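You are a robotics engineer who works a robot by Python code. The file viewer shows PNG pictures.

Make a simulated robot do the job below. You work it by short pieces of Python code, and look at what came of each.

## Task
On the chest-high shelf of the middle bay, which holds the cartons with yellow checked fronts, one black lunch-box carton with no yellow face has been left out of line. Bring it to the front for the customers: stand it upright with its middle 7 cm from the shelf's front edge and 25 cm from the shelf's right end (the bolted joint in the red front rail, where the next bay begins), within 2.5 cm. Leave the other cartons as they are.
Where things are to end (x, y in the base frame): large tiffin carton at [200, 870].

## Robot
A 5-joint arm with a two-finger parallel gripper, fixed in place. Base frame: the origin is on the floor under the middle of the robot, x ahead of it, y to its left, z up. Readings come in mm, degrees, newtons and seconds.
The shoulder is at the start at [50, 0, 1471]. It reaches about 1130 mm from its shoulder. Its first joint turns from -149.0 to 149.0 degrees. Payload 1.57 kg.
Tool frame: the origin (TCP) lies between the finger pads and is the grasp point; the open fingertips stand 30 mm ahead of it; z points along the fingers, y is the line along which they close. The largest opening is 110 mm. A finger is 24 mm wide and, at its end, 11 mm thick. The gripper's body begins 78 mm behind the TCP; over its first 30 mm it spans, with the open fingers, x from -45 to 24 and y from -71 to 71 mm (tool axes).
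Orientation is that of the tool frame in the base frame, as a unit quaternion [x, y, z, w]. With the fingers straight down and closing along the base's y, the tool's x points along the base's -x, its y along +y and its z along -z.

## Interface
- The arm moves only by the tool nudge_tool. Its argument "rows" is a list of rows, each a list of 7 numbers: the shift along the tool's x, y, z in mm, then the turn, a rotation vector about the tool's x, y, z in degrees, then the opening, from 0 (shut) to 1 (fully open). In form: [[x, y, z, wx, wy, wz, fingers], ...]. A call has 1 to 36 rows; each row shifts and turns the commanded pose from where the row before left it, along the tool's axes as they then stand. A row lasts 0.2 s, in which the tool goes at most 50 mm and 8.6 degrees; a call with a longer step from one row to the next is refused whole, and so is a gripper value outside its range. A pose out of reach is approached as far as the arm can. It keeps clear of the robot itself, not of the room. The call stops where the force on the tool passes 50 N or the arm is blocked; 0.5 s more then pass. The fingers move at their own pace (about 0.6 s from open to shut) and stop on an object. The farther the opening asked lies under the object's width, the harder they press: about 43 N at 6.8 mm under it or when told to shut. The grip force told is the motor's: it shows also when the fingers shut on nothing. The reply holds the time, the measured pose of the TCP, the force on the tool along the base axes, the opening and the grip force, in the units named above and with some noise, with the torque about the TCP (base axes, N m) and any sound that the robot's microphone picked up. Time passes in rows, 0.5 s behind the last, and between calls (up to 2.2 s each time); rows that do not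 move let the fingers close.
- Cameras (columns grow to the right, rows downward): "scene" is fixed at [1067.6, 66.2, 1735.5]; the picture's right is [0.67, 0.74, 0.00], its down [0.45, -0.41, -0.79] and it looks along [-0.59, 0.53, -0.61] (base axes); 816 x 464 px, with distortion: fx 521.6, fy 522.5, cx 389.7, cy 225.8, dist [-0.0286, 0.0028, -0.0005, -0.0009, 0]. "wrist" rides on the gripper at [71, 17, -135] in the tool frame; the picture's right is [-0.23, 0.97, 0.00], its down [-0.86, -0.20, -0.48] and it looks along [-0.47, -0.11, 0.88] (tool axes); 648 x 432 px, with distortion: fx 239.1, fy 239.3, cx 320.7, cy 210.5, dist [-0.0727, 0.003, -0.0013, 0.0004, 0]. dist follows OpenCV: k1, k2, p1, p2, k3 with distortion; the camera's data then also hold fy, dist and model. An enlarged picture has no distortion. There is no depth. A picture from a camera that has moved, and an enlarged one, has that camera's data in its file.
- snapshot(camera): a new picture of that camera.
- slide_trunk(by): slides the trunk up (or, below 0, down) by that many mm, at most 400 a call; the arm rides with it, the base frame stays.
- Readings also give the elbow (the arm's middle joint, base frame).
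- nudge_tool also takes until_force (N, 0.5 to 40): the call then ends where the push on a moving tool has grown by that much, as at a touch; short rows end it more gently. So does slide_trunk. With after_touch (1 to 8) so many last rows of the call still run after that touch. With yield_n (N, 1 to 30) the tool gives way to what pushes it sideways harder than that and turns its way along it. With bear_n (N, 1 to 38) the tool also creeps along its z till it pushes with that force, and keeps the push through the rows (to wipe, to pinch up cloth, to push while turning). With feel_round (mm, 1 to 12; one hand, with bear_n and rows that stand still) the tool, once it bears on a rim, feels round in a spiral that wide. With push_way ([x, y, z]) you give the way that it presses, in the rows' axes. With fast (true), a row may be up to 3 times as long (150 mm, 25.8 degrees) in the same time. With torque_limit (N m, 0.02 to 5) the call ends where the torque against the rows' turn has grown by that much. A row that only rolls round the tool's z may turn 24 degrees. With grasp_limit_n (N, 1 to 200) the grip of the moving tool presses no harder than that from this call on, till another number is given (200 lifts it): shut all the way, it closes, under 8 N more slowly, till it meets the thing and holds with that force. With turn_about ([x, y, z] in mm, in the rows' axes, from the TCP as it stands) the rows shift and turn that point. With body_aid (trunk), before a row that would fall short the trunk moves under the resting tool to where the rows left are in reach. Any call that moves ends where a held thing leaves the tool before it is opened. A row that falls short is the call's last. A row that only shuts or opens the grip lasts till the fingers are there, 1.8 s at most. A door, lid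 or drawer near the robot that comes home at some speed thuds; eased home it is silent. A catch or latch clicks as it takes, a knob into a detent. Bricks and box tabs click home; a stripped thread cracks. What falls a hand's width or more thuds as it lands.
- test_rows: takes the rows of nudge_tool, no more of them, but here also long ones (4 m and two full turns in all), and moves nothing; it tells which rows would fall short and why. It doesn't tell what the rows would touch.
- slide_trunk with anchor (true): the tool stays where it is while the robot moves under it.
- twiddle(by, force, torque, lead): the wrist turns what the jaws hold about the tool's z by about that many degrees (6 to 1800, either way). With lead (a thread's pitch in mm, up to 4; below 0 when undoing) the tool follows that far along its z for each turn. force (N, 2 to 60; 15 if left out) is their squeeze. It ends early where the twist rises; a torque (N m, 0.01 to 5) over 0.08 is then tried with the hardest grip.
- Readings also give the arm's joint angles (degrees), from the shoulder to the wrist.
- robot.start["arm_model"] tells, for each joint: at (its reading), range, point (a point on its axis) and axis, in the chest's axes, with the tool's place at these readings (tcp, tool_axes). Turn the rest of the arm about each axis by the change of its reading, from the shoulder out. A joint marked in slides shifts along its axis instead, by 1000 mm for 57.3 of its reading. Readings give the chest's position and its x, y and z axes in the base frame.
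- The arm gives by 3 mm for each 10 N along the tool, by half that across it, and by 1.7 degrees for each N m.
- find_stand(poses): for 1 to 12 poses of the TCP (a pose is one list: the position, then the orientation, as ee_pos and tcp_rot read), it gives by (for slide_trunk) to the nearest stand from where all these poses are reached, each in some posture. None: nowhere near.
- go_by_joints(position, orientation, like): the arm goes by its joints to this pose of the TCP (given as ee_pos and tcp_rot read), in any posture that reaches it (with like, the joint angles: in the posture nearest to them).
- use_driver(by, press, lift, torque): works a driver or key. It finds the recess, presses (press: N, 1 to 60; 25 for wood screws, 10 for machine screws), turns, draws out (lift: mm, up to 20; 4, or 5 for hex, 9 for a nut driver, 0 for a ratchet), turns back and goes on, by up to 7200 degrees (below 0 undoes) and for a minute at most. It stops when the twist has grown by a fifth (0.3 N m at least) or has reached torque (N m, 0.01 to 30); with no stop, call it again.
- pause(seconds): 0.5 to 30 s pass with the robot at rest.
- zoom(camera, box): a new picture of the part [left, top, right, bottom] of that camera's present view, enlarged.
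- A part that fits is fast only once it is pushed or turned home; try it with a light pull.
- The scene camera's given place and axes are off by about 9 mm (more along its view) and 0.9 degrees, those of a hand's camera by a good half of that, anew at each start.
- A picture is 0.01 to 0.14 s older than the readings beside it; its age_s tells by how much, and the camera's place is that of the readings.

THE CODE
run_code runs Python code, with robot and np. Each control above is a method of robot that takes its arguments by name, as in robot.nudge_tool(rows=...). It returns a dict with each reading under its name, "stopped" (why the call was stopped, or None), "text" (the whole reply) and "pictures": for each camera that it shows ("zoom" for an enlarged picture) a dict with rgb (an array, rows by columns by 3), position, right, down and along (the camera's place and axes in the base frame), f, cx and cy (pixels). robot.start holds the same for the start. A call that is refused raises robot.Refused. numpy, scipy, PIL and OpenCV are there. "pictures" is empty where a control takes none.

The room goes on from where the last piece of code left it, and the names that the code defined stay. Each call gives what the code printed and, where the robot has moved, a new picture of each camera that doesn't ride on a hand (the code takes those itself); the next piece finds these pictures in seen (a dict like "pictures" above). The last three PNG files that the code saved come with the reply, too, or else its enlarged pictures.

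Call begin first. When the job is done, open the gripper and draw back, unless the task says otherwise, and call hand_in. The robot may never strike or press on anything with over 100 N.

Request:
begin()

```text
The code runs in /workdir/runs/start0.
time: 0.0
ee_pos: [784.9, 237.9, 1232.9]
tcp_rot: [0.001, 1.0, -0.001, 0.001]
contact_force: [-0.3, -0.3, -0.2]
ft_torque: [0.01, 0.01, 0.01]
gripper_width: 110.1
grip_force: 0.0
joint angles: [-17.9, 0.0, 0.0, 14.4, 0.0, -90.0, 17.9]
elbow: [691.0, 205.0, 1469.8]
trunk travel left (down, up): [-966.0, 4.0]
chest position: [-0.6, 0.9, 1471.3]
chest axes: [[1.0, 0.0, -0.0001], [0.0, 1.0, 0.0], [0.0001, 0.0, 1.0]]
at 0 s; pictures: scene
```

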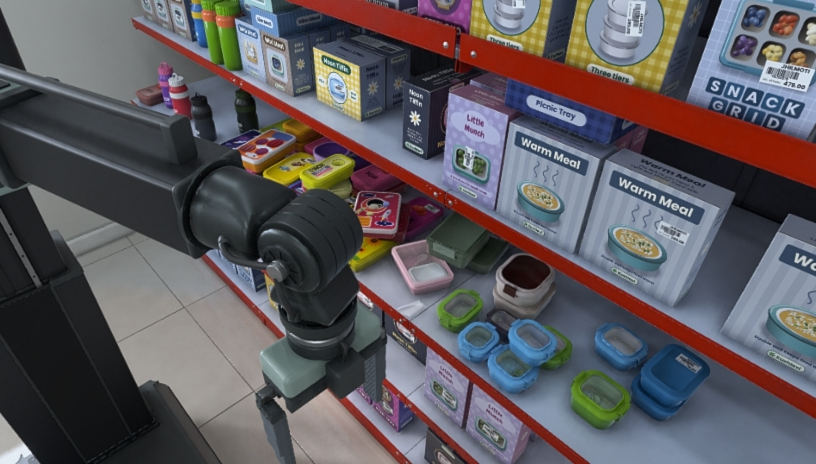

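```python
import json
from PIL import Image
s=robot.start
for k,v in s.items():
    if k=='pictures':
        for c,p in v.items():
            print(c,{kk:(vv if kk!='rgb' else vv.shape) for kk,vv in p.items()})
    else: print(k,v)
z=robot.zoom(camera='scene',box=[290,0,530,220])
print(z['text'])
Image.fromarray(z['pictures']['zoom']['rgb']).save('z1.png')
w=robot.snapshot(camera='wrist')
print(w['text'])
Image.fromarray(w['pictures']['wrist']['rgb']).save('w1.png')
```

```text
stopped None
text time: 0.0
ee_pos: [784.9, 237.9, 1232.9]
tcp_rot: [0.001, 1.0, -0.001, 0.001]
contact_force: [-0.3, -0.3, -0.2]
ft_torque: [0.01, 0.01, 0.01]
gripper_width: 110.1
grip_force: 0.0
joint angles: [-17.9, 0.0, 0.0, 14.4, 0.0, -90.0, 17.9]
elbow: [691.0, 205.0, 1469.8]
trunk travel left (down, up): [-966.0, 4.0]
chest position: [-0.6, 0.9, 1471.3]
chest axes: [[1.0, 0.0, -0.0001], [0.0, 1.0, 0.0], [0.0001, 0.0, 1.0]]
time 0.0
ee_pos [784.9, 237.9, 1232.9]
tcp_rot [0.001, 1.0, -0.001, 0.001]
contact_force [-0.3, -0.3, -0.2]
ft_torque [0.01, 0.01, 0.01]
gripper_width 110.1
grip_force 0.0
joint angles [-17.9, 0.0, 0.0, 14.4, 0.0, -90.0, 17.9]
elbow [691.0, 205.0, 1469.8]
trunk travel left (down, up) [-966.0, 4.0]
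chest position [-0.6, 0.9, 1471.3]
chest axes [[1.0, 0.0, -0.0001], [0.0, 1.0, 0.0], [0.0001, 0.0, 1.0]]
scene {'position': array([1067.6,   66.2, 1735.5]), 'right': array([0.6673, 0.7448, 0.    ]), 'down': array([ 0.4526, -0.4055, -0.7942]), 'along': array([-0.5915,  0.5299, -0.6077]), 'f': 521.6, 'cx': 389.7, 'cy': 225.8, 'fy': 522.5, 'dist': array([-0.0286,  0.0028, -0.0005, -0.0009,  0.    ]), 'model': 'radial', 'age_s': 0.098, 'rgb': (464, 816, 3)}
wrist {'position': array([ 712.8,  254.4, 1369.5]), 'right': array([0.2282, 0.9736, 0.0014]), 'down': array([ 0.8552, -0.2011,  0.4776]), 'along': array([ 0.4653, -0.1078, -0.8786]), 'f': 239.1, 'cx': 320.7, 'cy': 210.5, 'fy': 239.3, 'dist': array([-0.0727,  0.003 , -0.0013,  0.0004,  0.    ]), 'model': 'radial', 'age_s': 0.08, 'rgb': (432, 648, 3)}
arm_model {'at': [-17.87, 0.01, 0.0, 14.39, -0.01, -90.0, 17.87], 'range': [[-147.0, 147.0], [0.0, 0.0], [0.0, 0.0], [0.0, 22.0], [-164.0, 164.0], [-115.0, 115.0], [-172.0, 172.0]], 'point': [[49.9, 0.0, -109.8], [49.9, -0.1, 0.2], [430.6, 122.7, 0.2], [688.6, 205.9, 0.2], [688.6, 205.9, 0.2], [783.8, 236.6, 0.2], [783.8, 236.6, -64.8]], 'axis': [[0.0001, 0.0, -1.0], [0.0, 0.0, 0.0], [0.0, 0.0, 0.0], [0.9518, 0.3069, 0.0001], [0.9518, 0.3069, 0.0001], [0.3069, -0.9517, 0.0001], [0.0001, -0.0001, -1.0]], 'slides': [False, False, False, True, False, False, False], 'tcp': [783.8, 236.6, -237.8], 'tool_axes': [[-1.0, 0.0, -0.0001], [0.0, 1.0, -0.0001], [0.0001, -0.0001, -1.0]]}
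2.07 times; it has an f, cx and cy of its own
taken
at 0 s; pictures: z1.png, w1.png
```

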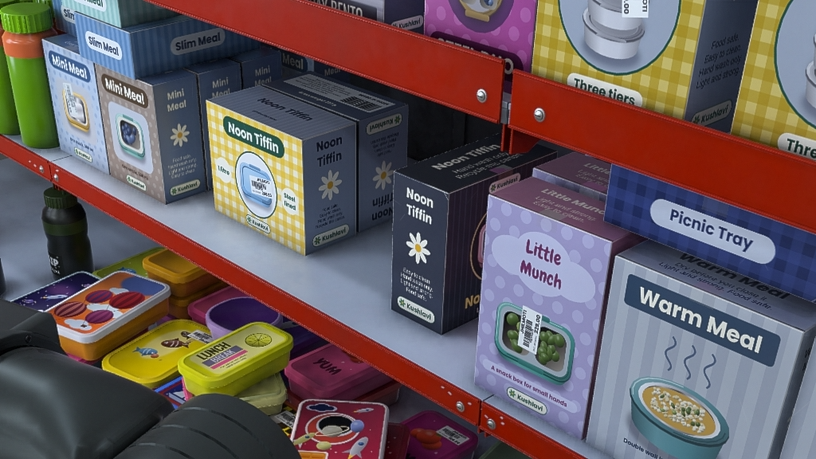

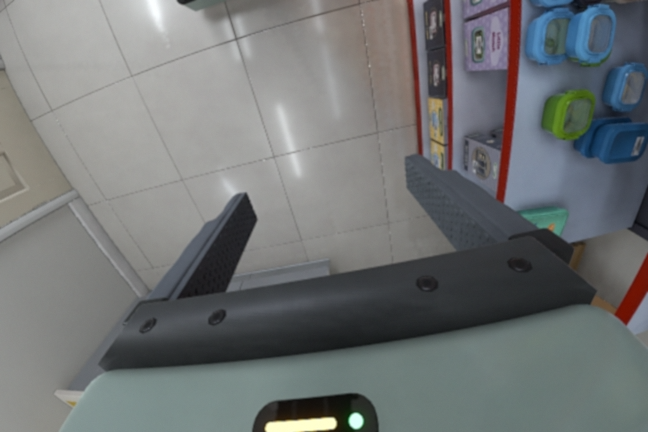

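```python
import cv2
from scipy.spatial.transform import Rotation as Rot
np.set_printoptions(precision=1,suppress=True)
def ray(p,u,v):
    fx=p['f'];fy=p.get('fy',fx)
    if 'dist' in p and p['dist'] is not None:
        K=np.array([[fx,0,p['cx']],[0,fy,p['cy']],[0,0,1.]])
        x,y=cv2.undistortPoints(np.array([[[u,v]]],float),K,np.array(p['dist'],float))[0,0]
    else:
        x=(u-p['cx'])/fx;y=(v-p['cy'])/fy
    d=x*np.array(p['right'])+y*np.array(p['down'])+np.array(p['along'])
    return np.array(p['position'],float),d/np.linalg.norm(d)
def hit(p,u,v,ax,val):
    o,d=ray(p,u,v);t=(val-o[ax])/d[ax];return o+t*d
def proj(p,X):
    X=np.atleast_2d(np.array(X,float))-np.array(p['position'])
    c=np.stack([X@np.array(p['right']),X@np.array(p['down']),X@np.array(p['along'])],1)
    x=c[:,0]/c[:,2];y=c[:,1]/c[:,2]
    if 'dist' in p and p['dist'] is not None:
        k1,k2,p1,p2,k3=p['dist'];r2=x*x+y*y;r=1+k1*r2+k2*r2*r2+k3*r2**3
        x,y=x*r+2*p1*x*y+p2*(r2+2*x*x),y*r+p1*(r2+2*y*y)+2*p2*x*y
    return np.stack([p['f']*x+p['cx'],p.get('fy',p['f'])*y+p['cy']],1)
S0=s['pictures']['scene'];Z1=z['pictures']['zoom']
print({k:v for k,v in Z1.items() if k!='rgb'})
for n,(u,v) in dict(joint=(482,401),left=(52,166),upper=(505,62),upperb=(505,122)).items():
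    print(n,hit(Z1,u,v,1,800))
for u,v in [(133,18),(440,190),(816,400)]:
    print(hit(S0,u,v,1,800))
z2=robot.zoom(camera='scene',box=[380,50,520,180])
Z2=z2['pictures']['zoom'];Image.fromarray(Z2['rgb']).save('z2.png')
z3=robot.zoom(camera='scene',box=[290,20,450,150])
Z3=z3['pictures']['zoom'];Image.fromarray(Z3['rgb']).save('z3.png')
```

```text
{'position': array([1067.6,   66.2, 1735.5]), 'right': array([0.7, 0.7, 0. ]), 'down': array([ 0.5, -0.4, -0.8]), 'along': array([-0.6,  0.5, -0.6]), 'f': 1082.0, 'cx': 365.0, 'cy': 470.9, 'age_s': 0.098}
joint [ 435.3  800.  1094.2]
left [-493.5  800.  1078.4]
upper [ 431.1  800.  1446. ]
upperb [ 436.5  800.  1394.7]
[-1443.8   800.   1078.8]
[ 417.1  800.  1090.6]
[1155.9  800.  1100. ]
at 0 s; pictures: z2.png, z3.png
```

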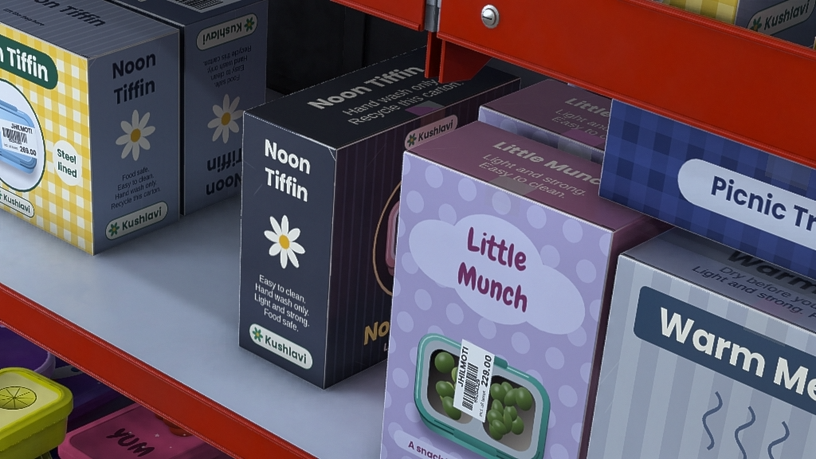

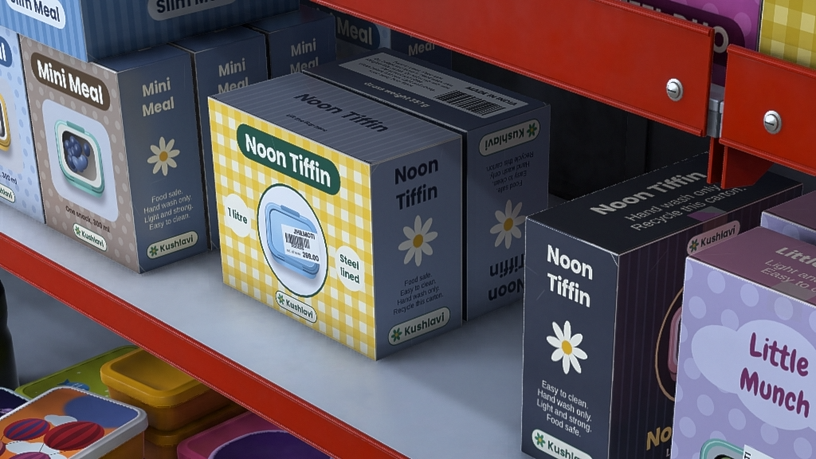

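```python
def vert(p,base,u,v):
    o,d=ray(p,u,v);t=((base[:2]-o[:2])@d[:2])/(d[:2]@d[:2]);return o+t*d
zs=1092
A=hit(Z2,239,345,2,zs);B=hit(Z2,325,388,2,zs)
print('black',A,B,np.linalg.norm(A-B));ta=vert(Z2,A,243,111);tb=vert(Z2,B,333,149);print(ta,tb)
h=(ta[2]+tb[2])/2
print('far top',hit(Z2,521,78,2,h),hit(Z2,425,46,2,h))
Y1=hit(Z3,224,282,2,zs);Y2=hit(Z3,377,360,2,zs);Y3=hit(Z3,462,322,2,zs);print('yellow',Y1,Y2,Y3,vert(Z3,Y2,371,165))
print('yellow2',hit(Z3,466,320,2,zs),hit(Z3,549,103,2,vert(Z3,Y2,371,165)[2]))
L=hit(Z1,475,386,2,zs);print('munch',L,vert(Z1,L,488,195),hit(Z1,586,440,2,zs))
print(hit(Z2,481,107,2,vert(Z1,L,488,195)[2]))
```

```text
black [ 220.7  867.6 1092. ] [ 305.   870.4 1092. ] 84.31637252597207
[ 220.8  867.6 1266.6] [ 303.3  868.7 1266. ]
far top [ 304.8 1050.2 1266.3] [ 219.4 1046.4 1266.3]
yellow [-160.   878.9 1092. ] [  39.7  882.1 1092. ] [  32.6  976.9 1092. ] [  40.2  882.7 1247.5]
yellow2 [  32.   981.8 1092. ] [  30.  1071.8 1247.5]
munch [ 407.8  818.3 1092. ] [ 407.1  817.7 1311.4] [ 552.7  829.1 1092. ]
[ 392.5  901.6 1311.4]
at 0 s; pictures: none, as the robot has not moved
```

```python
def rv(ax,deg): return Rot.from_rotvec(np.array(ax,float)*np.radians(deg)).as_matrix()
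R0=np.array([[-1,0,0],[0,1,0],[0,0,-1.]])
def fk(q,h):
    q1,sl,q5,q6,q7=q
    A=rv([0,0,-1],q1)
    r=771.3+(sl-14.39)*1000/57.3
    W=np.array([50,0,h])+A@np.array([r,0,0])
    R=A@rv([1,0,0],q5)@rv([0,-1,0],q6+90)@rv([0,0,-1],q7)@R0
    return W+238*R[:,2],R
print(fk([-17.87,14.39,0,-90,17.87],1471.3))
st={'P':np.array([783.8,236.9,1233.3]),'R':R0.copy(),'g':1.0}
def mkrows(wps,P=None,R=None,g=None,step=30,ang=5):
    P=st['P'].copy() if P is None else P;R=st['R'].copy() if R is None else R
    g=st['g'] if g is None else g
    rows=[]
    for (P1,R1) in wps:
        P1=np.array(P1,float)
        w=Rot.from_matrix(R.T@R1).as_rotvec()
        n=max(1,int(np.ceil(max(np.linalg.norm(P1-P)/step,np.degrees(np.linalg.norm(w))/ang)-1e-6)))
        dP=(P1-P)/n;dR=Rot.from_rotvec(w/n).as_matrix()
        for i in range(n):
            rows.append([*map(float,R.T@dP),*map(float,np.degrees(w/n)),float(g)])
            P=P+dP;R=R@dR
    return rows,P,R
def brief(r):
    Rm=Rot.from_quat(r['tcp_rot']).as_matrix()
    e=np.degrees(Rot.from_matrix(Rm@st['R'].T).as_rotvec())
    print('t',r['time'],'pos',r['ee_pos'],'cmd',st['P'],'rot err',e,'F',r['contact_force'],'T',r['ft_torque'],'w',r['gripper_width'],'gf',r['grip_force'],'q',r['joint angles'],'chest',r['chest position'][2],'stopped',r['stopped'])
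    known=('time','ee_pos','tcp_rot','contact_force','ft_torque','gripper_width','grip_force','joint angles','elbow','trunk travel','chest ')
    for l in r['text'].split('\n'):
        if not l.startswith(known): print('   >>',l)
def sync(r):
    st['P']=np.array(r['ee_pos'],float);st['R']=Rot.from_quat(r['tcp_rot']).as_matrix()
def move(wps,step=30,ang=5,**kw):
    rows,P,R=mkrows(wps,step=step,ang=ang)
    for i in range(0,len(rows),36):
        r=robot.nudge_tool(rows=rows[i:i+36],**kw)
        if r['stopped']:
            brief(r);sync(r);return r
    st['P']=P;st['R']=R;brief(r);return r
qa=np.array([-17.87,14.39,0,-90,17.87]);qb=np.array([-17.87,2,0,-90,17.87]);qc=np.array([-40,2,90,-50,90])
path=[fk(qa+(qb-qa)*t,1471.3) for t in np.linspace(0,1,7)[1:]]+[fk(qb+(qc-qb)*t,1471.3) for t in np.linspace(0,1,27)[1:]]
rows,P,R=mkrows(path,step=45,ang=8)
print(len(rows),P,R)
print(robot.test_rows(rows=rows)['text'])
```

```text
(array([ 784.1,  236.7, 1233.3]), array([[-1.,  0.,  0.],
       [-0.,  1.,  0.],
       [ 0.,  0., -1.]]))
32 [ 475.2  594.8 1471.3] [[-0.  1.  0.]
 [ 0.  0.  1.]
 [ 1.  0. -0.]]
every row is in reach
at 0 s; pictures: scene
```

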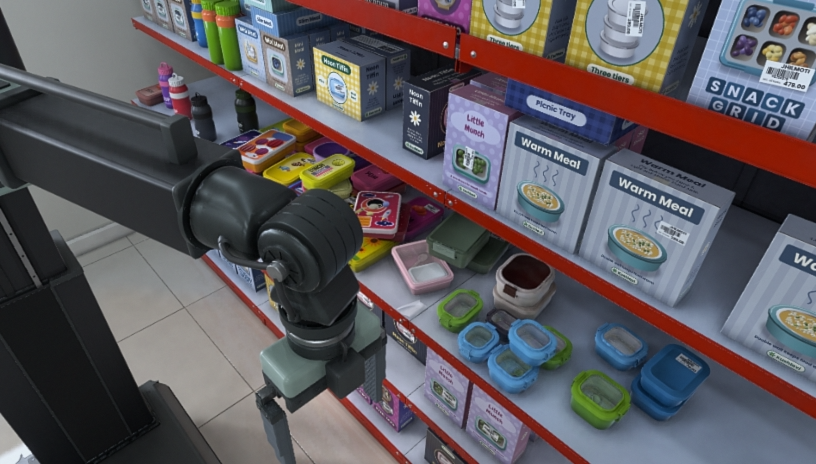

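```python
print(np.array([p for p,_ in path])[::4])
r=move(path,step=45,ang=8)
def snap(name,up=2):
    p=robot.snapshot(camera='wrist')['pictures']['wrist']
    im=Image.fromarray(p['rgb']);im.resize((im.width*up,im.height*up),Image.LANCZOS).save(name+'.png');return p
W1=snap('w1')
```

```text
[[ 749.8  225.6 1233.3]
 [ 612.6  181.4 1233.3]
 [ 573.2  240.5 1238. ]
 [ 559.7  330.  1258.1]
 [ 540.9  410.6 1292.1]
 [ 520.   478.7 1336.3]
 [ 500.2  532.7 1386.1]
 [ 484.1  572.8 1436.3]]
t 6.9 pos [475.8, 594.4, 1470.4] cmd [ 475.2  594.8 1471.3] rot err [-0.2  0.1  0.3] F [0.0, -0.2, 0.1] T [-0.03, 0.02, 0.02] w 110.1 gf 0.0 q [-39.8, 0.0, 0.0, 2.1, 89.7, -50.5, 90.4] chest 1471.8 stopped None
   >> joints allow a turn about the tool's z of: [80.0, -260.0]
at 7 s; pictures: scene, w1.png
```

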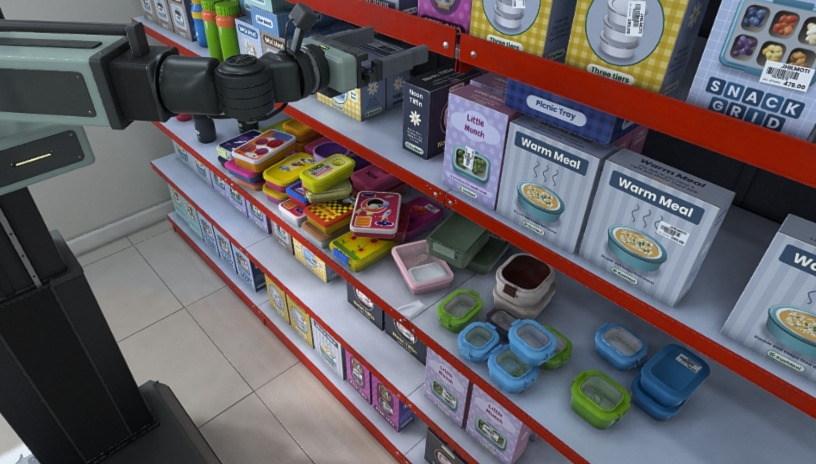

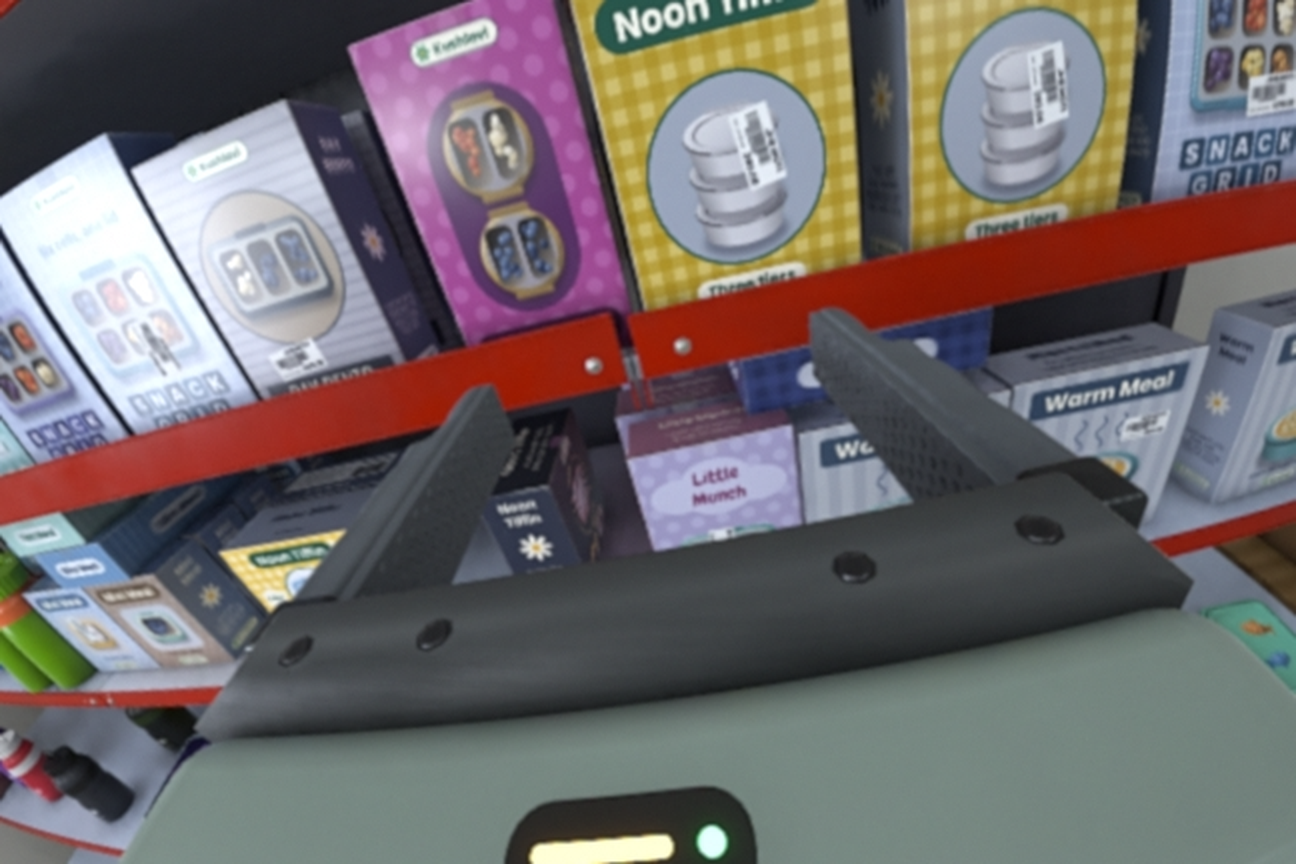

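```python
r=robot.slide_trunk(by=-250);st['P']=st['P']+[0,0,-250];brief(r)
def Rt(th,pitch=0):
    # th: clockwise from +y ; pitch down
    t=np.radians(th);zz=np.array([np.sin(t),np.cos(t),0]);xx=np.array([0,0,1.]);yy=np.cross(zz,xx)
    R=np.stack([xx,yy,zz],1)
    return R@rv([0,1,0],-pitch)
print(Rt(0),Rt(0,20))
W2=snap('w2')
r=move([([420,700,1221.3],Rt(0))])
W3=snap('w3')
r=move([([277,745,1221.3],Rt(0))])
W4=snap('w4')
```

```text
t 10.2 pos [475.5, 594.4, 1221.1] cmd [ 475.2  594.8 1221.3] rot err [-0.3  0.1  0.2] F [0.3, -0.1, -0.2] T [0.0, 0.04, 0.01] w 110.1 gf 0.0 q [-39.9, 0.0, 0.0, 2.0, 89.7, -50.4, 90.3] chest 1223.8 stopped None
[[0. 1. 0.]
 [0. 0. 1.]
 [1. 0. 0.]] [[ 0.   1.   0. ]
 [ 0.3  0.   0.9]
 [ 0.9  0.  -0.3]]
t 11.4 pos [420.9, 701.7, 1221.7] cmd [ 420.   700.  1221.3] rot err [-0.5  0.2  0.2] F [0.4, 0.3, -0.5] T [-0.04, 0.02, 0.02] w 110.1 gf 0.0 q [-51.4, 0.0, 0.0, 4.2, 89.4, -38.8, 90.5] chest 1223.8 stopped None
   >> joints allow a turn about the tool's z of: [80.0, -260.0]
t 12.8 pos [277.3, 745.5, 1221.2] cmd [ 277.   745.  1221.3] rot err [0.1 0.1 0. ] F [-0.5, 0.0, -0.7] T [0.03, -0.03, 0.01] w 110.1 gf 0.1 q [-65.9, 0.0, 0.0, 2.1, 90.1, -24.1, 90.0] chest 1222.4 stopped None
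   >> joints allow a turn about the tool's z of: [80.0, -260.0]
at 13 s; pictures: scene, w2.png, w3.png, w4.png
```

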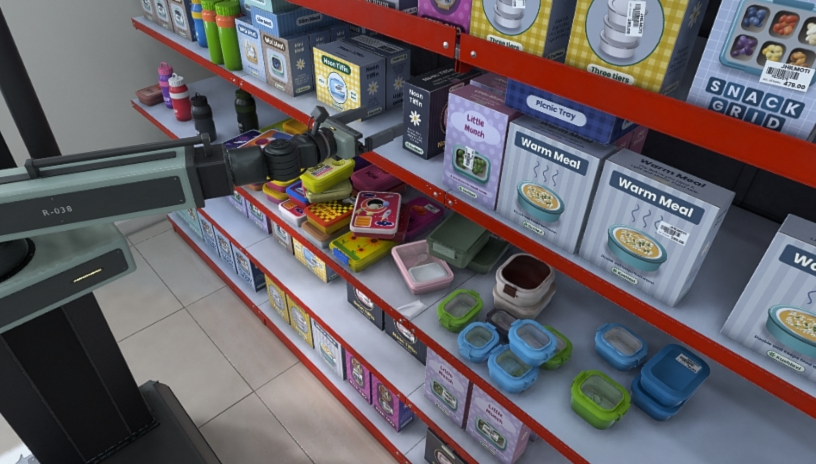

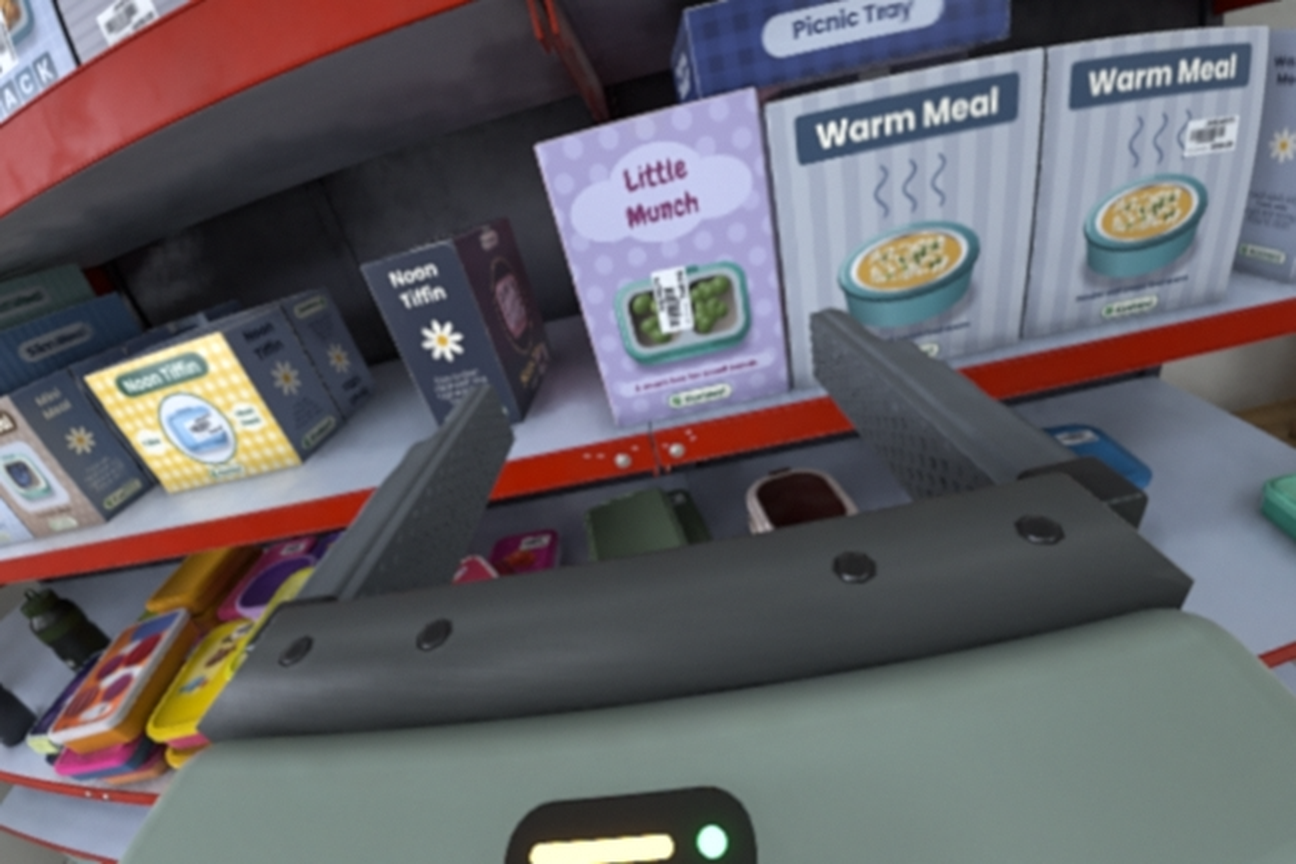

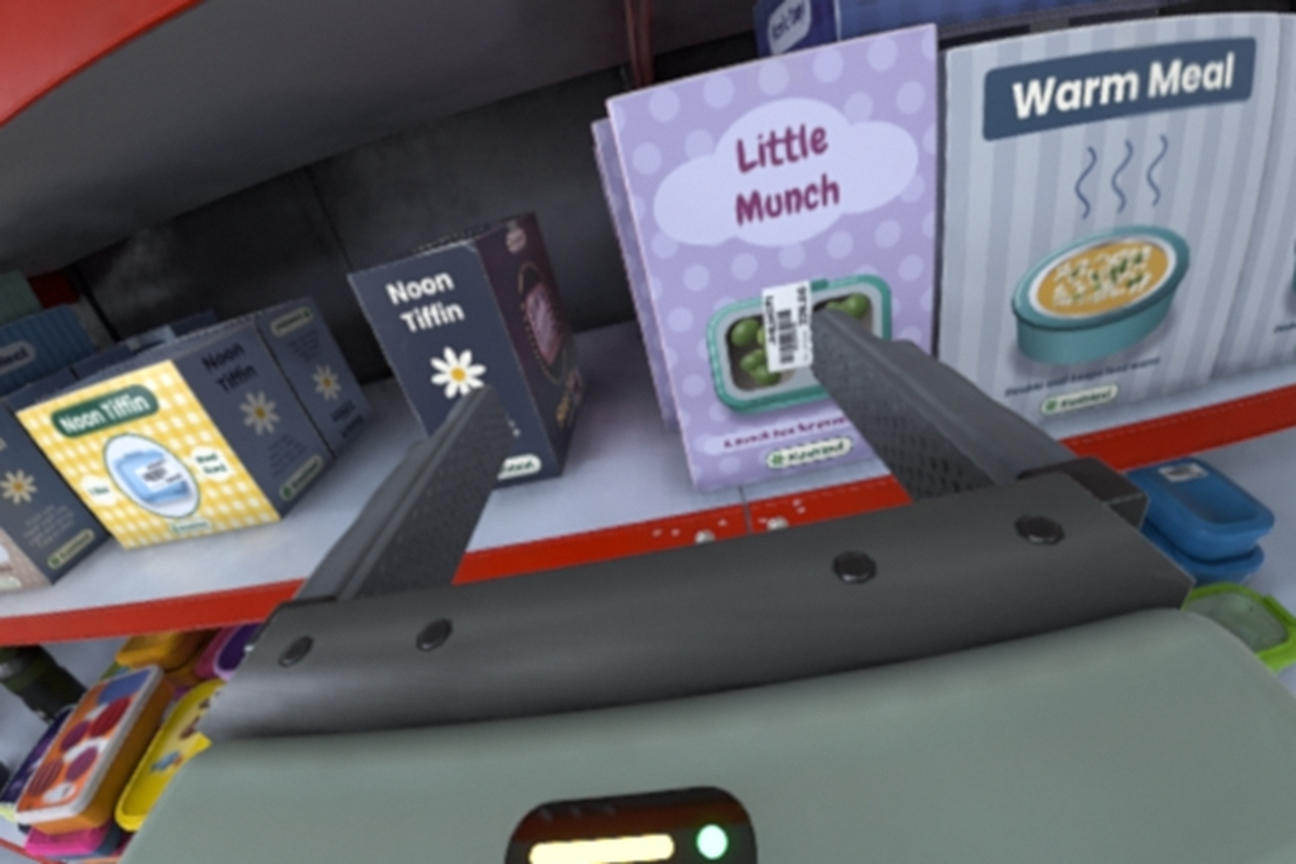

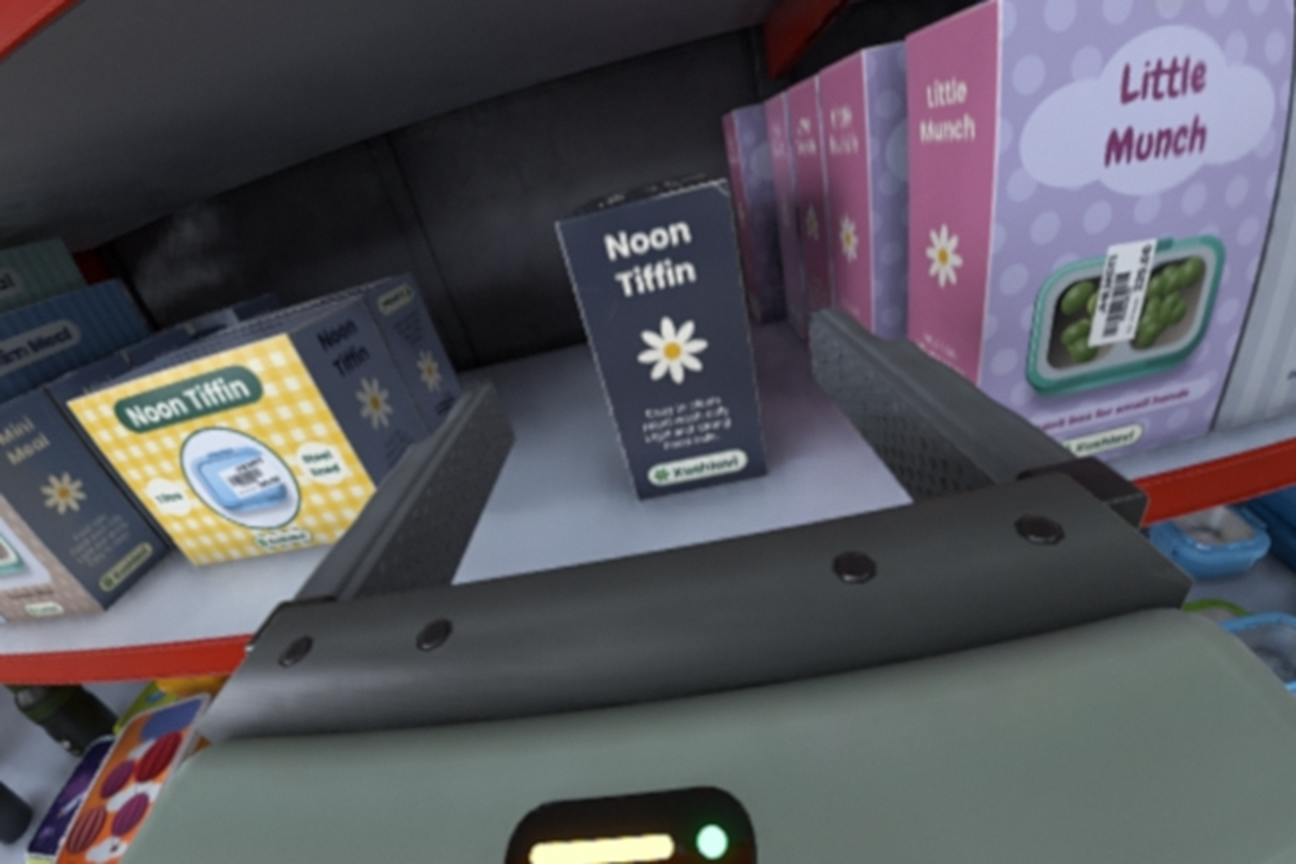

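```python
def tri(obs):
    A=np.zeros((3,3));b=np.zeros(3)
    for p,u,v in obs:
        o,d=ray(p,u,v);M=np.eye(3)-np.outer(d,d);A+=M;b+=M@o
    X=np.linalg.solve(A,b)
    return X,[np.round(proj(p,X)[0]-[u,v],1) for p,u,v in obs]
def h(p,u,v): return (p,(u+.5)/2-.5,(v+.5)/2-.5)
pts={
'bTL':[h(W2,361,266),h(W3,350,274),h(W4,556,222)],
'bTR':[h(W2,453,240),h(W3,474,240),h(W4,726,179)],
'bBR':[h(W2,521,420),h(W3,560,474),h(W4,767,475)],
'bfarTR':[h(W2,507,218),h(W3,534,212)],
'yTR':[h(W2,220,331),h(W3,170,359),h(W4,288,334)],
'yTL':[h(W2,84,376),h(W3,16,413),h(W4,68,402)],
'yBL':[h(W2,168,492),h(W3,125,548),h(W4,197,566)],
'yBR':[h(W2,302,462),h(W3,281,519)],
'mTL':[h(W2,535,145),h(W3,608,100)],
'mBL':[h(W2,617,426),h(W3,696,490)],
'joint':[h(W2,652,432),h(W3,746,503)],
}
for k,o in pts.items(): print(k,*tri(o))
sc={'bTL':(Z2,243,111),'bTR':(Z2,333,149),'bBR':(Z2,325,388),'bfarTR':(Z2,521,78),'yTR':(Z3,371,165),'yTL':(Z3,208,98),'yBL':(Z3,224,282),'yBR':(Z3,377,360),'mTL':(Z1,488,195),'mBL':(Z1,475,386),'joint':(Z1,482,401)}
for k,o in pts.items(): print('with scene',k,*tri(o+[sc[k]]))
zz=robot.zoom(camera='wrist',box=[240,70,420,270]);ZW=zz['pictures']['zoom'];Image.fromarray(ZW['rgb']).save('zw.png')
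z4=robot.zoom(camera='scene',box=[270,80,430,200]);Image.fromarray(z4['pictures']['zoom']['rgb']).save('z4.png')
```

```text
bTL [ 244.9  863.8 1276.2] [array([-0. , -0.7]), array([0. , 0.9]), array([-0. ,  0.1])]
bTR [ 330.4  862.3 1275.7] [array([-0.3, -0.7]), array([0.2, 0.3]), array([0.1, 0.8])]
bBR [ 330.   856.7 1106.7] [array([-0. ,  0.3]), array([-0.1,  0.7]), array([ 0.1, -1.3])]
bfarTR [ 333.2 1024.8 1275.1] [array([-0.2, -0.5]), array([0.2, 0.6])]
yTR [  63.3  879.1 1257.1] [array([-0.5, -0. ]), array([0.7, 0.6]), array([ 0. , -0.8])]
yTL [-128.5  873.6 1258.2] [array([-0.5,  0.1]), array([0.1, 0.4]), array([ 1. , -0.6])]
yBL [-124.   868.8 1106.7] [array([ 0.1, -0.1]), array([-0.1,  0.7]), array([ 0. , -0.7])]
yBR [  69.7  872.3 1105.8] [array([-0.2, -0. ]), array([0.3, 0. ])]
mTL [ 428.   804.8 1319.3] [array([-0.2, -0.2]), array([0.2, 0.4])]
mBL [ 427.   810.5 1105.5] [array([ 0.2, -0.3]), array([-0.3,  0.4])]
joint [ 455.7  794.  1102.1] [array([-0.,  0.]), array([ 0., -0.])]
with scene bTL [ 249.7  848.7 1277.7] [array([-2.6, -0.5]), array([-3.8,  1.4]), array([ 1.8, -1.1]), array([9.4, 4.1])]
with scene bTR [ 331.2  848.2 1277.3] [array([-3.4, -0.5]), array([-3.5,  0.6]), array([ 3.1, -0.8]), array([9.6, 5.2])]
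with scene bBR [ 330.8  848.1 1111.6] [array([-1.5,  0.2]), array([-1.5,  1.4]), array([ 1.9, -0.7]), array([5. , 0.5])]
with scene bfarTR [ 332.8 1019.2 1277.3] [array([-1.3, -1.2]), array([-1.1, -0.3]), array([4.1, 7.2])]
with scene yTR [  73.3  865.8 1259. ] [array([-2.2,  0.1]), array([-2.4,  1.4]), array([-1. , -0.7]), array([10.4,  2.7])]
with scene yTL [-131.6  871.7 1257.7] [array([-2.,  1.]), array([-1.6,  1.5]), array([-1.3,  0.7]), array([12. , -2.3])]
with scene yBL [-140.6  875.7 1100.9] [array([-1. ,  1.2]), array([-0.9,  1.5]), array([-2. ,  0.1]), array([ 9.5, -1.7])]
with scene yBR [  83.9  855.2 1114.7] [array([-1.8, -0.2]), array([-2.3,  1.4]), array([8.6, 2.9])]
with scene mTL [ 427.5  798.  1320.1] [array([-1.9, -1. ]), array([-1.2, -1.4]), array([2.2, 3.5])]
with scene mBL [ 428.5  796.4 1113.4] [array([-0.5, -0.3]), array([0.9, 2.2]), array([ 1.1, -1.5])]
with scene joint [ 455.6  778.  1113.4] [array([-1.6, -0.9]), array([1.3, 1.3]), array([0.9, 0.6])]
at 13 s; pictures: zw.png, z4.png
```

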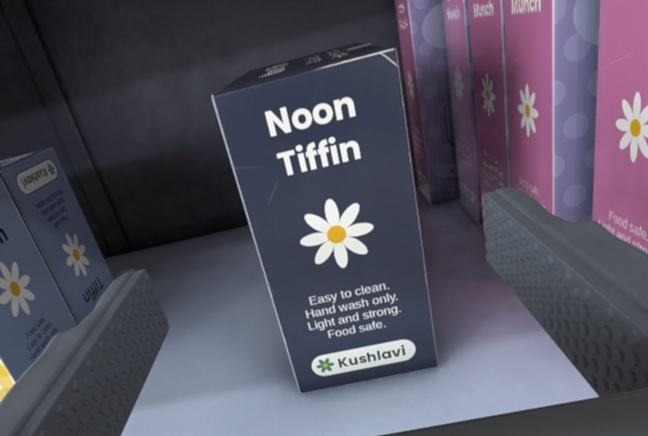

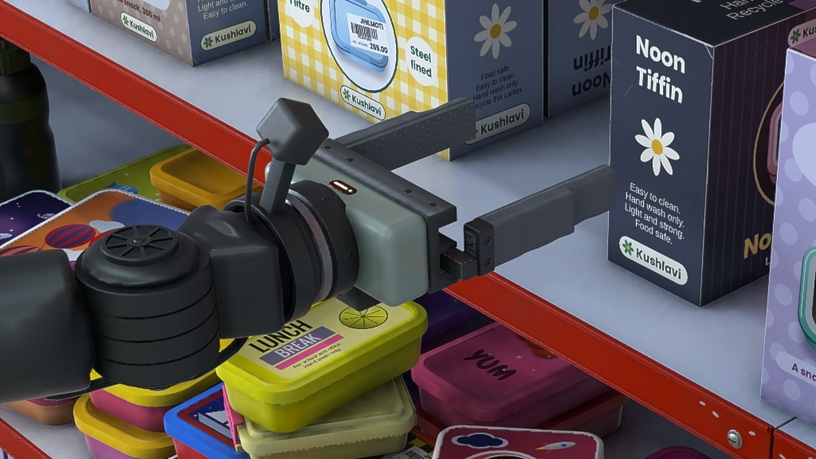

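```python
r=robot.pause(seconds=0.5);brief(r)
P=np.array(r['ee_pos']);R=Rot.from_quat(r['tcp_rot']).as_matrix()
for t in [(12,-55,30),(-12,-55,30),(12,55,30),(-12,55,30)]:
    print(t,proj(W4,P+R@np.array(t))*2+.5)
r=move([([283,815,1195],Rt(0))],step=15)
W5=snap('w5')
z4=robot.zoom(camera='scene',box=[330,60,490,180]);Z4=z4['pictures']['zoom'];Image.fromarray(Z4['rgb']).save('z4.png')
```

```text
t 13.3 pos [277.4, 745.4, 1221.3] cmd [ 277.   745.  1221.3] rot err [0.  0.1 0.1] F [-0.5, 0.3, 0.0] T [0.01, 0.01, 0.0] w 110.1 gf 0.1 q [-65.8, 0.0, 0.0, 2.1, 90.1, -24.3, 90.0] chest 1222.4 stopped None
   >> mean force: [0.14, -0.04, -0.03]
(12, -55, 30) [[496.5 379.2]]
(-12, -55, 30) [[518.2 432.8]]
(12, 55, 30) [[788.2 314.4]]
(-12, 55, 30) [[793.8 375.2]]
t 13.7 pos [278.9, 751.3, 1220.0] cmd [ 283.  815. 1195.] rot err [-0.1  0.1  0.2] F [-0.5, 0.4, -0.9] T [0.0, 0.02, -0.01] w 110.1 gf 0.1 q [-66.0, 0.0, 0.0, 2.4, 89.6, -24.1, 90.5] chest 1222.4 stopped None
   >> out of reach, approached as far as the arm can: row 1 (row 1: the arm can't take that pose from this posture; short by 7.0 mm and 0.0 degrees)
   >> joints allow a turn about the tool's z of: [80.0, -260.0]
at 14 s; pictures: scene, w5.png, z4.png
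```

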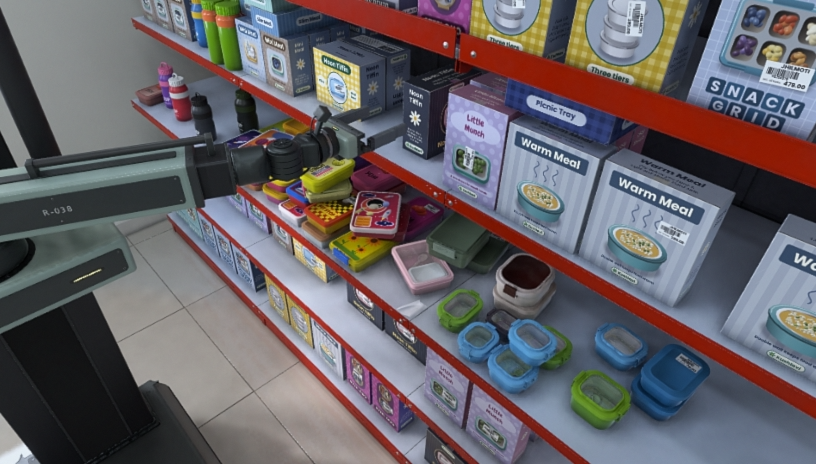

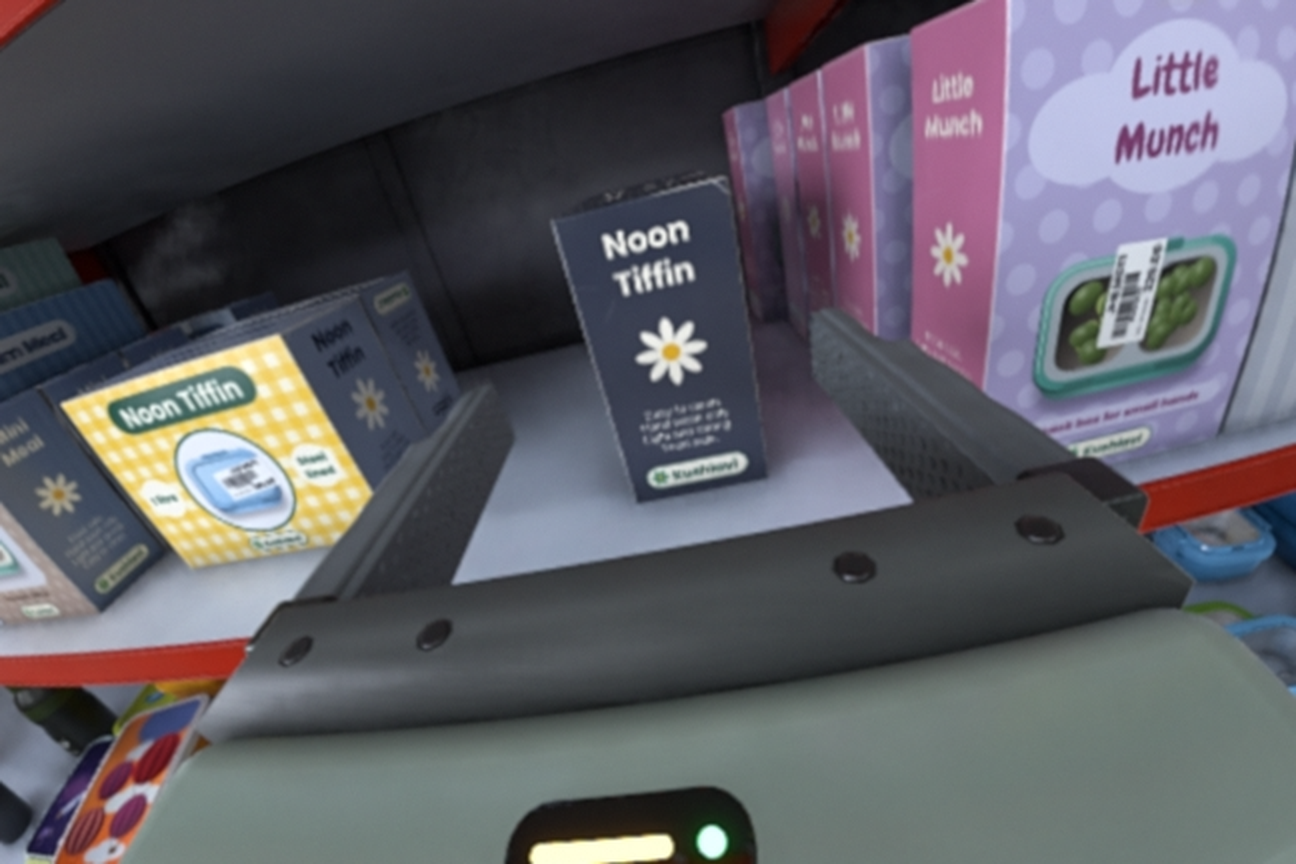

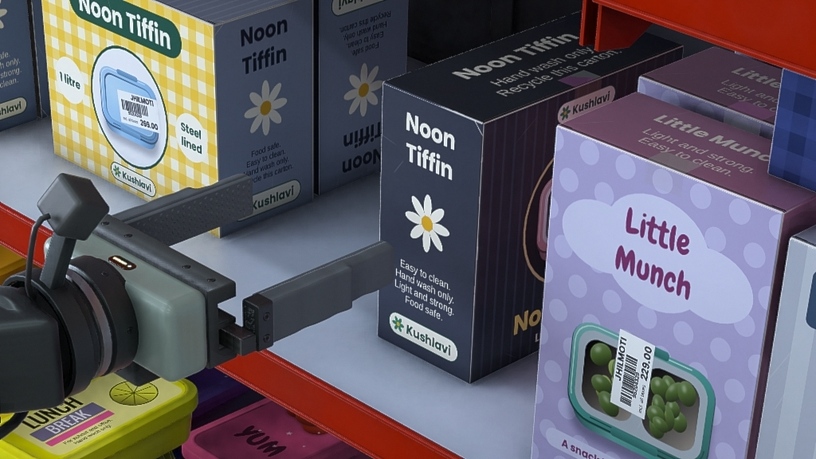

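```python
def move(wps,step=30,ang=5,**kw):
    rows,P,R=mkrows(wps,step=step,ang=ang)
    for i in range(0,len(rows),36):
        r=robot.nudge_tool(rows=rows[i:i+36],**kw)
        if r['stopped'] or 'out of reach' in r['text']:
            brief(r);sync(r);print('!!! short');return r
    st['P']=P;st['R']=R;brief(r);return r
def trunk(by,**kw):
    r=robot.slide_trunk(by=by,**kw);st['P']=st['P']+[0,0,by];brief(r)
    if r['stopped']: st['P'][2]=r['ee_pos'][2]
    return r
def at(x,y): return [x,y,st['P'][2]]
st['P']=np.array(r['ee_pos'],float);st['R']=Rt(0)
r=trunk(-25)
rows,_,_=mkrows([(at(283,815),Rt(0))],step=15)
print(robot.test_rows(rows=rows)['text'])
r=move([(at(283,815),Rt(0))],step=15)
W5=snap('w5')
z4=robot.zoom(camera='scene',box=[330,60,490,180]);Z4=z4['pictures']['zoom'];Image.fromarray(Z4['rgb']).save('z4.png')
```

```text
t 14.7 pos [277.8, 749.7, 1195.8] cmd [ 278.9  751.3 1195. ] rot err [-0.2  0.1  0.1] F [-0.2, -0.6, 0.3] T [0.04, 0.02, -0.03] w 110.1 gf 0.1 q [-66.0, 0.0, 0.0, 2.3, 89.5, -24.1, 90.5] chest 1194.4 stopped None
every row is in reach
t 16.1 pos [282.2, 814.7, 1194.9] cmd [ 283.  815. 1195.] rot err [-0.3  0.1  0.2] F [-0.3, 0.0, -0.1] T [0.01, 0.0, -0.03] w 110.1 gf 0.2 q [-68.0, 0.0, 0.0, 5.8, 89.2, -22.1, 90.8] chest 1194.5 stopped None
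   >> joints allow a turn about the tool's z of: [80.0, -260.0]
at 16 s; pictures: scene, w5.png, z4.png
```

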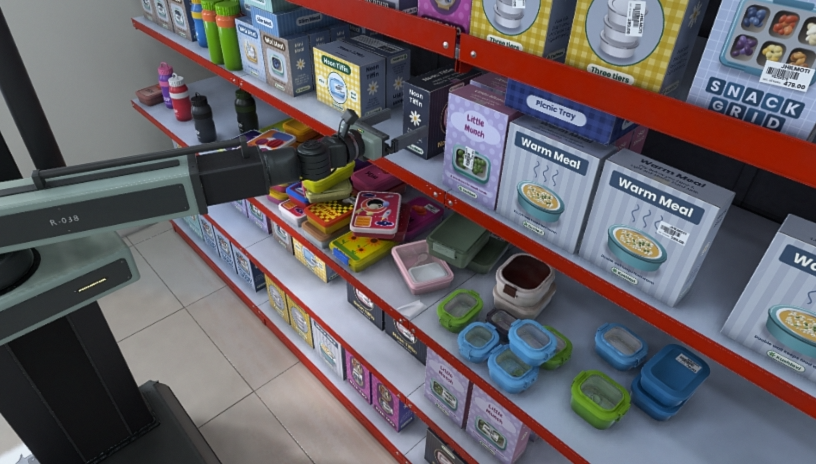

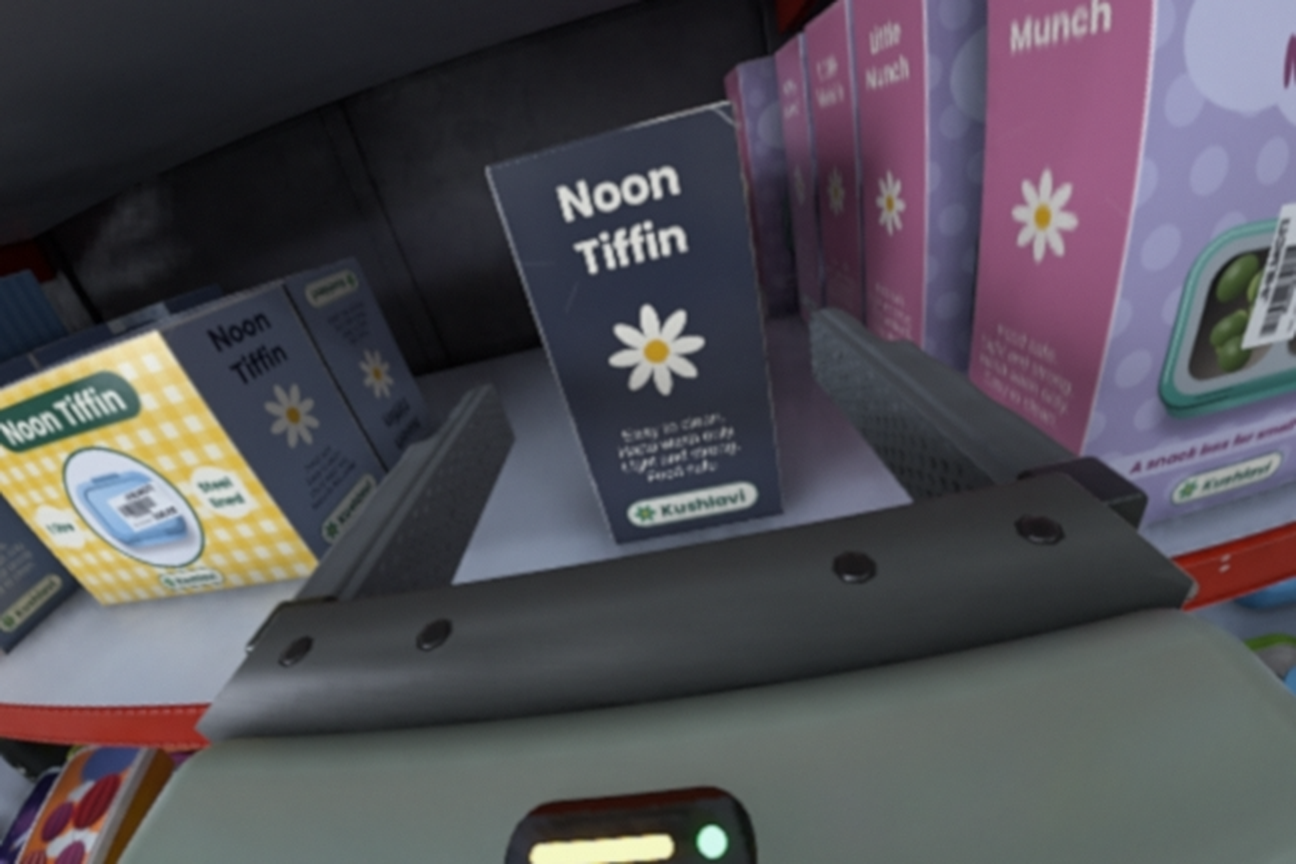

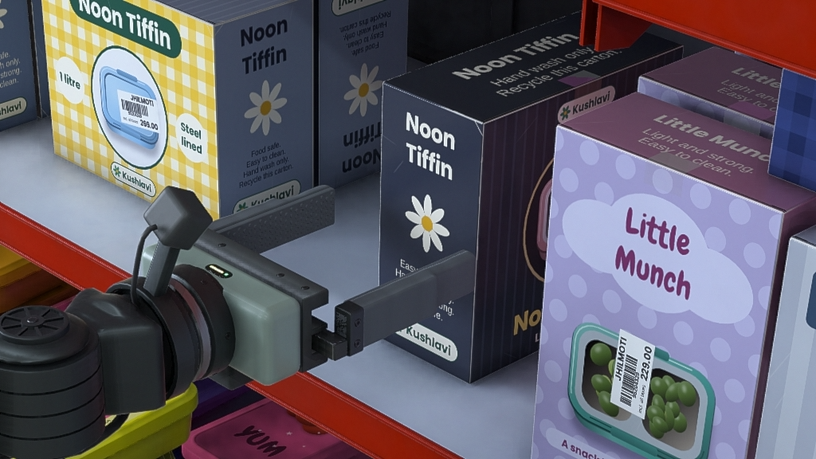

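```python
pts['bTL'].append(h(W5,487,167));pts['bTR'].append(h(W5,731,101));pts['bBR'].append(h(W5,782,512));pts['bBL']=[h(W4,639,498),h(W5,617,543)]
pts['yTR'].append(h(W5,157,330));pts['yBL'].append(h(W5,104,604))
for k in ['bTL','bTR','bBR','bBL','yTR','yBL']: print(k,*tri(pts[k]))
r=move([(at(284,908),Rt(0))],step=10,until_force=3)
W6=snap('w6')
z4=robot.zoom(camera='scene',box=[330,60,490,180]);Z5=z4['pictures']['zoom'];Image.fromarray(Z5['rgb']).save('z5.png')
```

```text
bTL [ 245.4  862.7 1276.6] [array([-0.2, -0.9]), array([-0.2,  0.6]), array([ 0.2, -0.3]), array([0.5, 1.6])]
bTR [ 330.5  861.7 1276.2] [array([-0.5, -1. ]), array([-0., -0.]), array([0.2, 0.2]), array([0.5, 2.3])]
bBR [ 329.8  857.4 1106.3] [array([0. , 0.3]), array([-0.1,  0.6]), array([-0.2, -1.4]), array([0.3, 0.2])]
bBL [ 246.1  861.9 1101.8] [array([0., 0.]), array([-0.1, -0. ])]
yTR [  66.8  875.4 1257.7] [array([-0.8, -0.1]), array([0.2, 0.7]), array([ 0.2, -1. ]), array([1.1, 0.3])]
yBL [-130.2  872.9 1104.3] [array([0.2, 0.1]), array([0.3, 0.5]), array([-0., -1.]), array([-0.6,  0.3])]
t 20.4 pos [283.3, 907.8, 1193.9] cmd [ 284.  908. 1195.] rot err [-0.3  0.1  0.2] F [-0.3, 0.1, -0.5] T [-0.01, -0.05, 0.02] w 110.1 gf 0.1 q [-70.8, 0.0, 0.0, 10.8, 89.0, -19.4, 91.0] chest 1194.5 stopped None
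   >> joints allow a turn about the tool's z of: [80.0, -260.0]
at 20 s; pictures: scene, w6.png, z5.png
```

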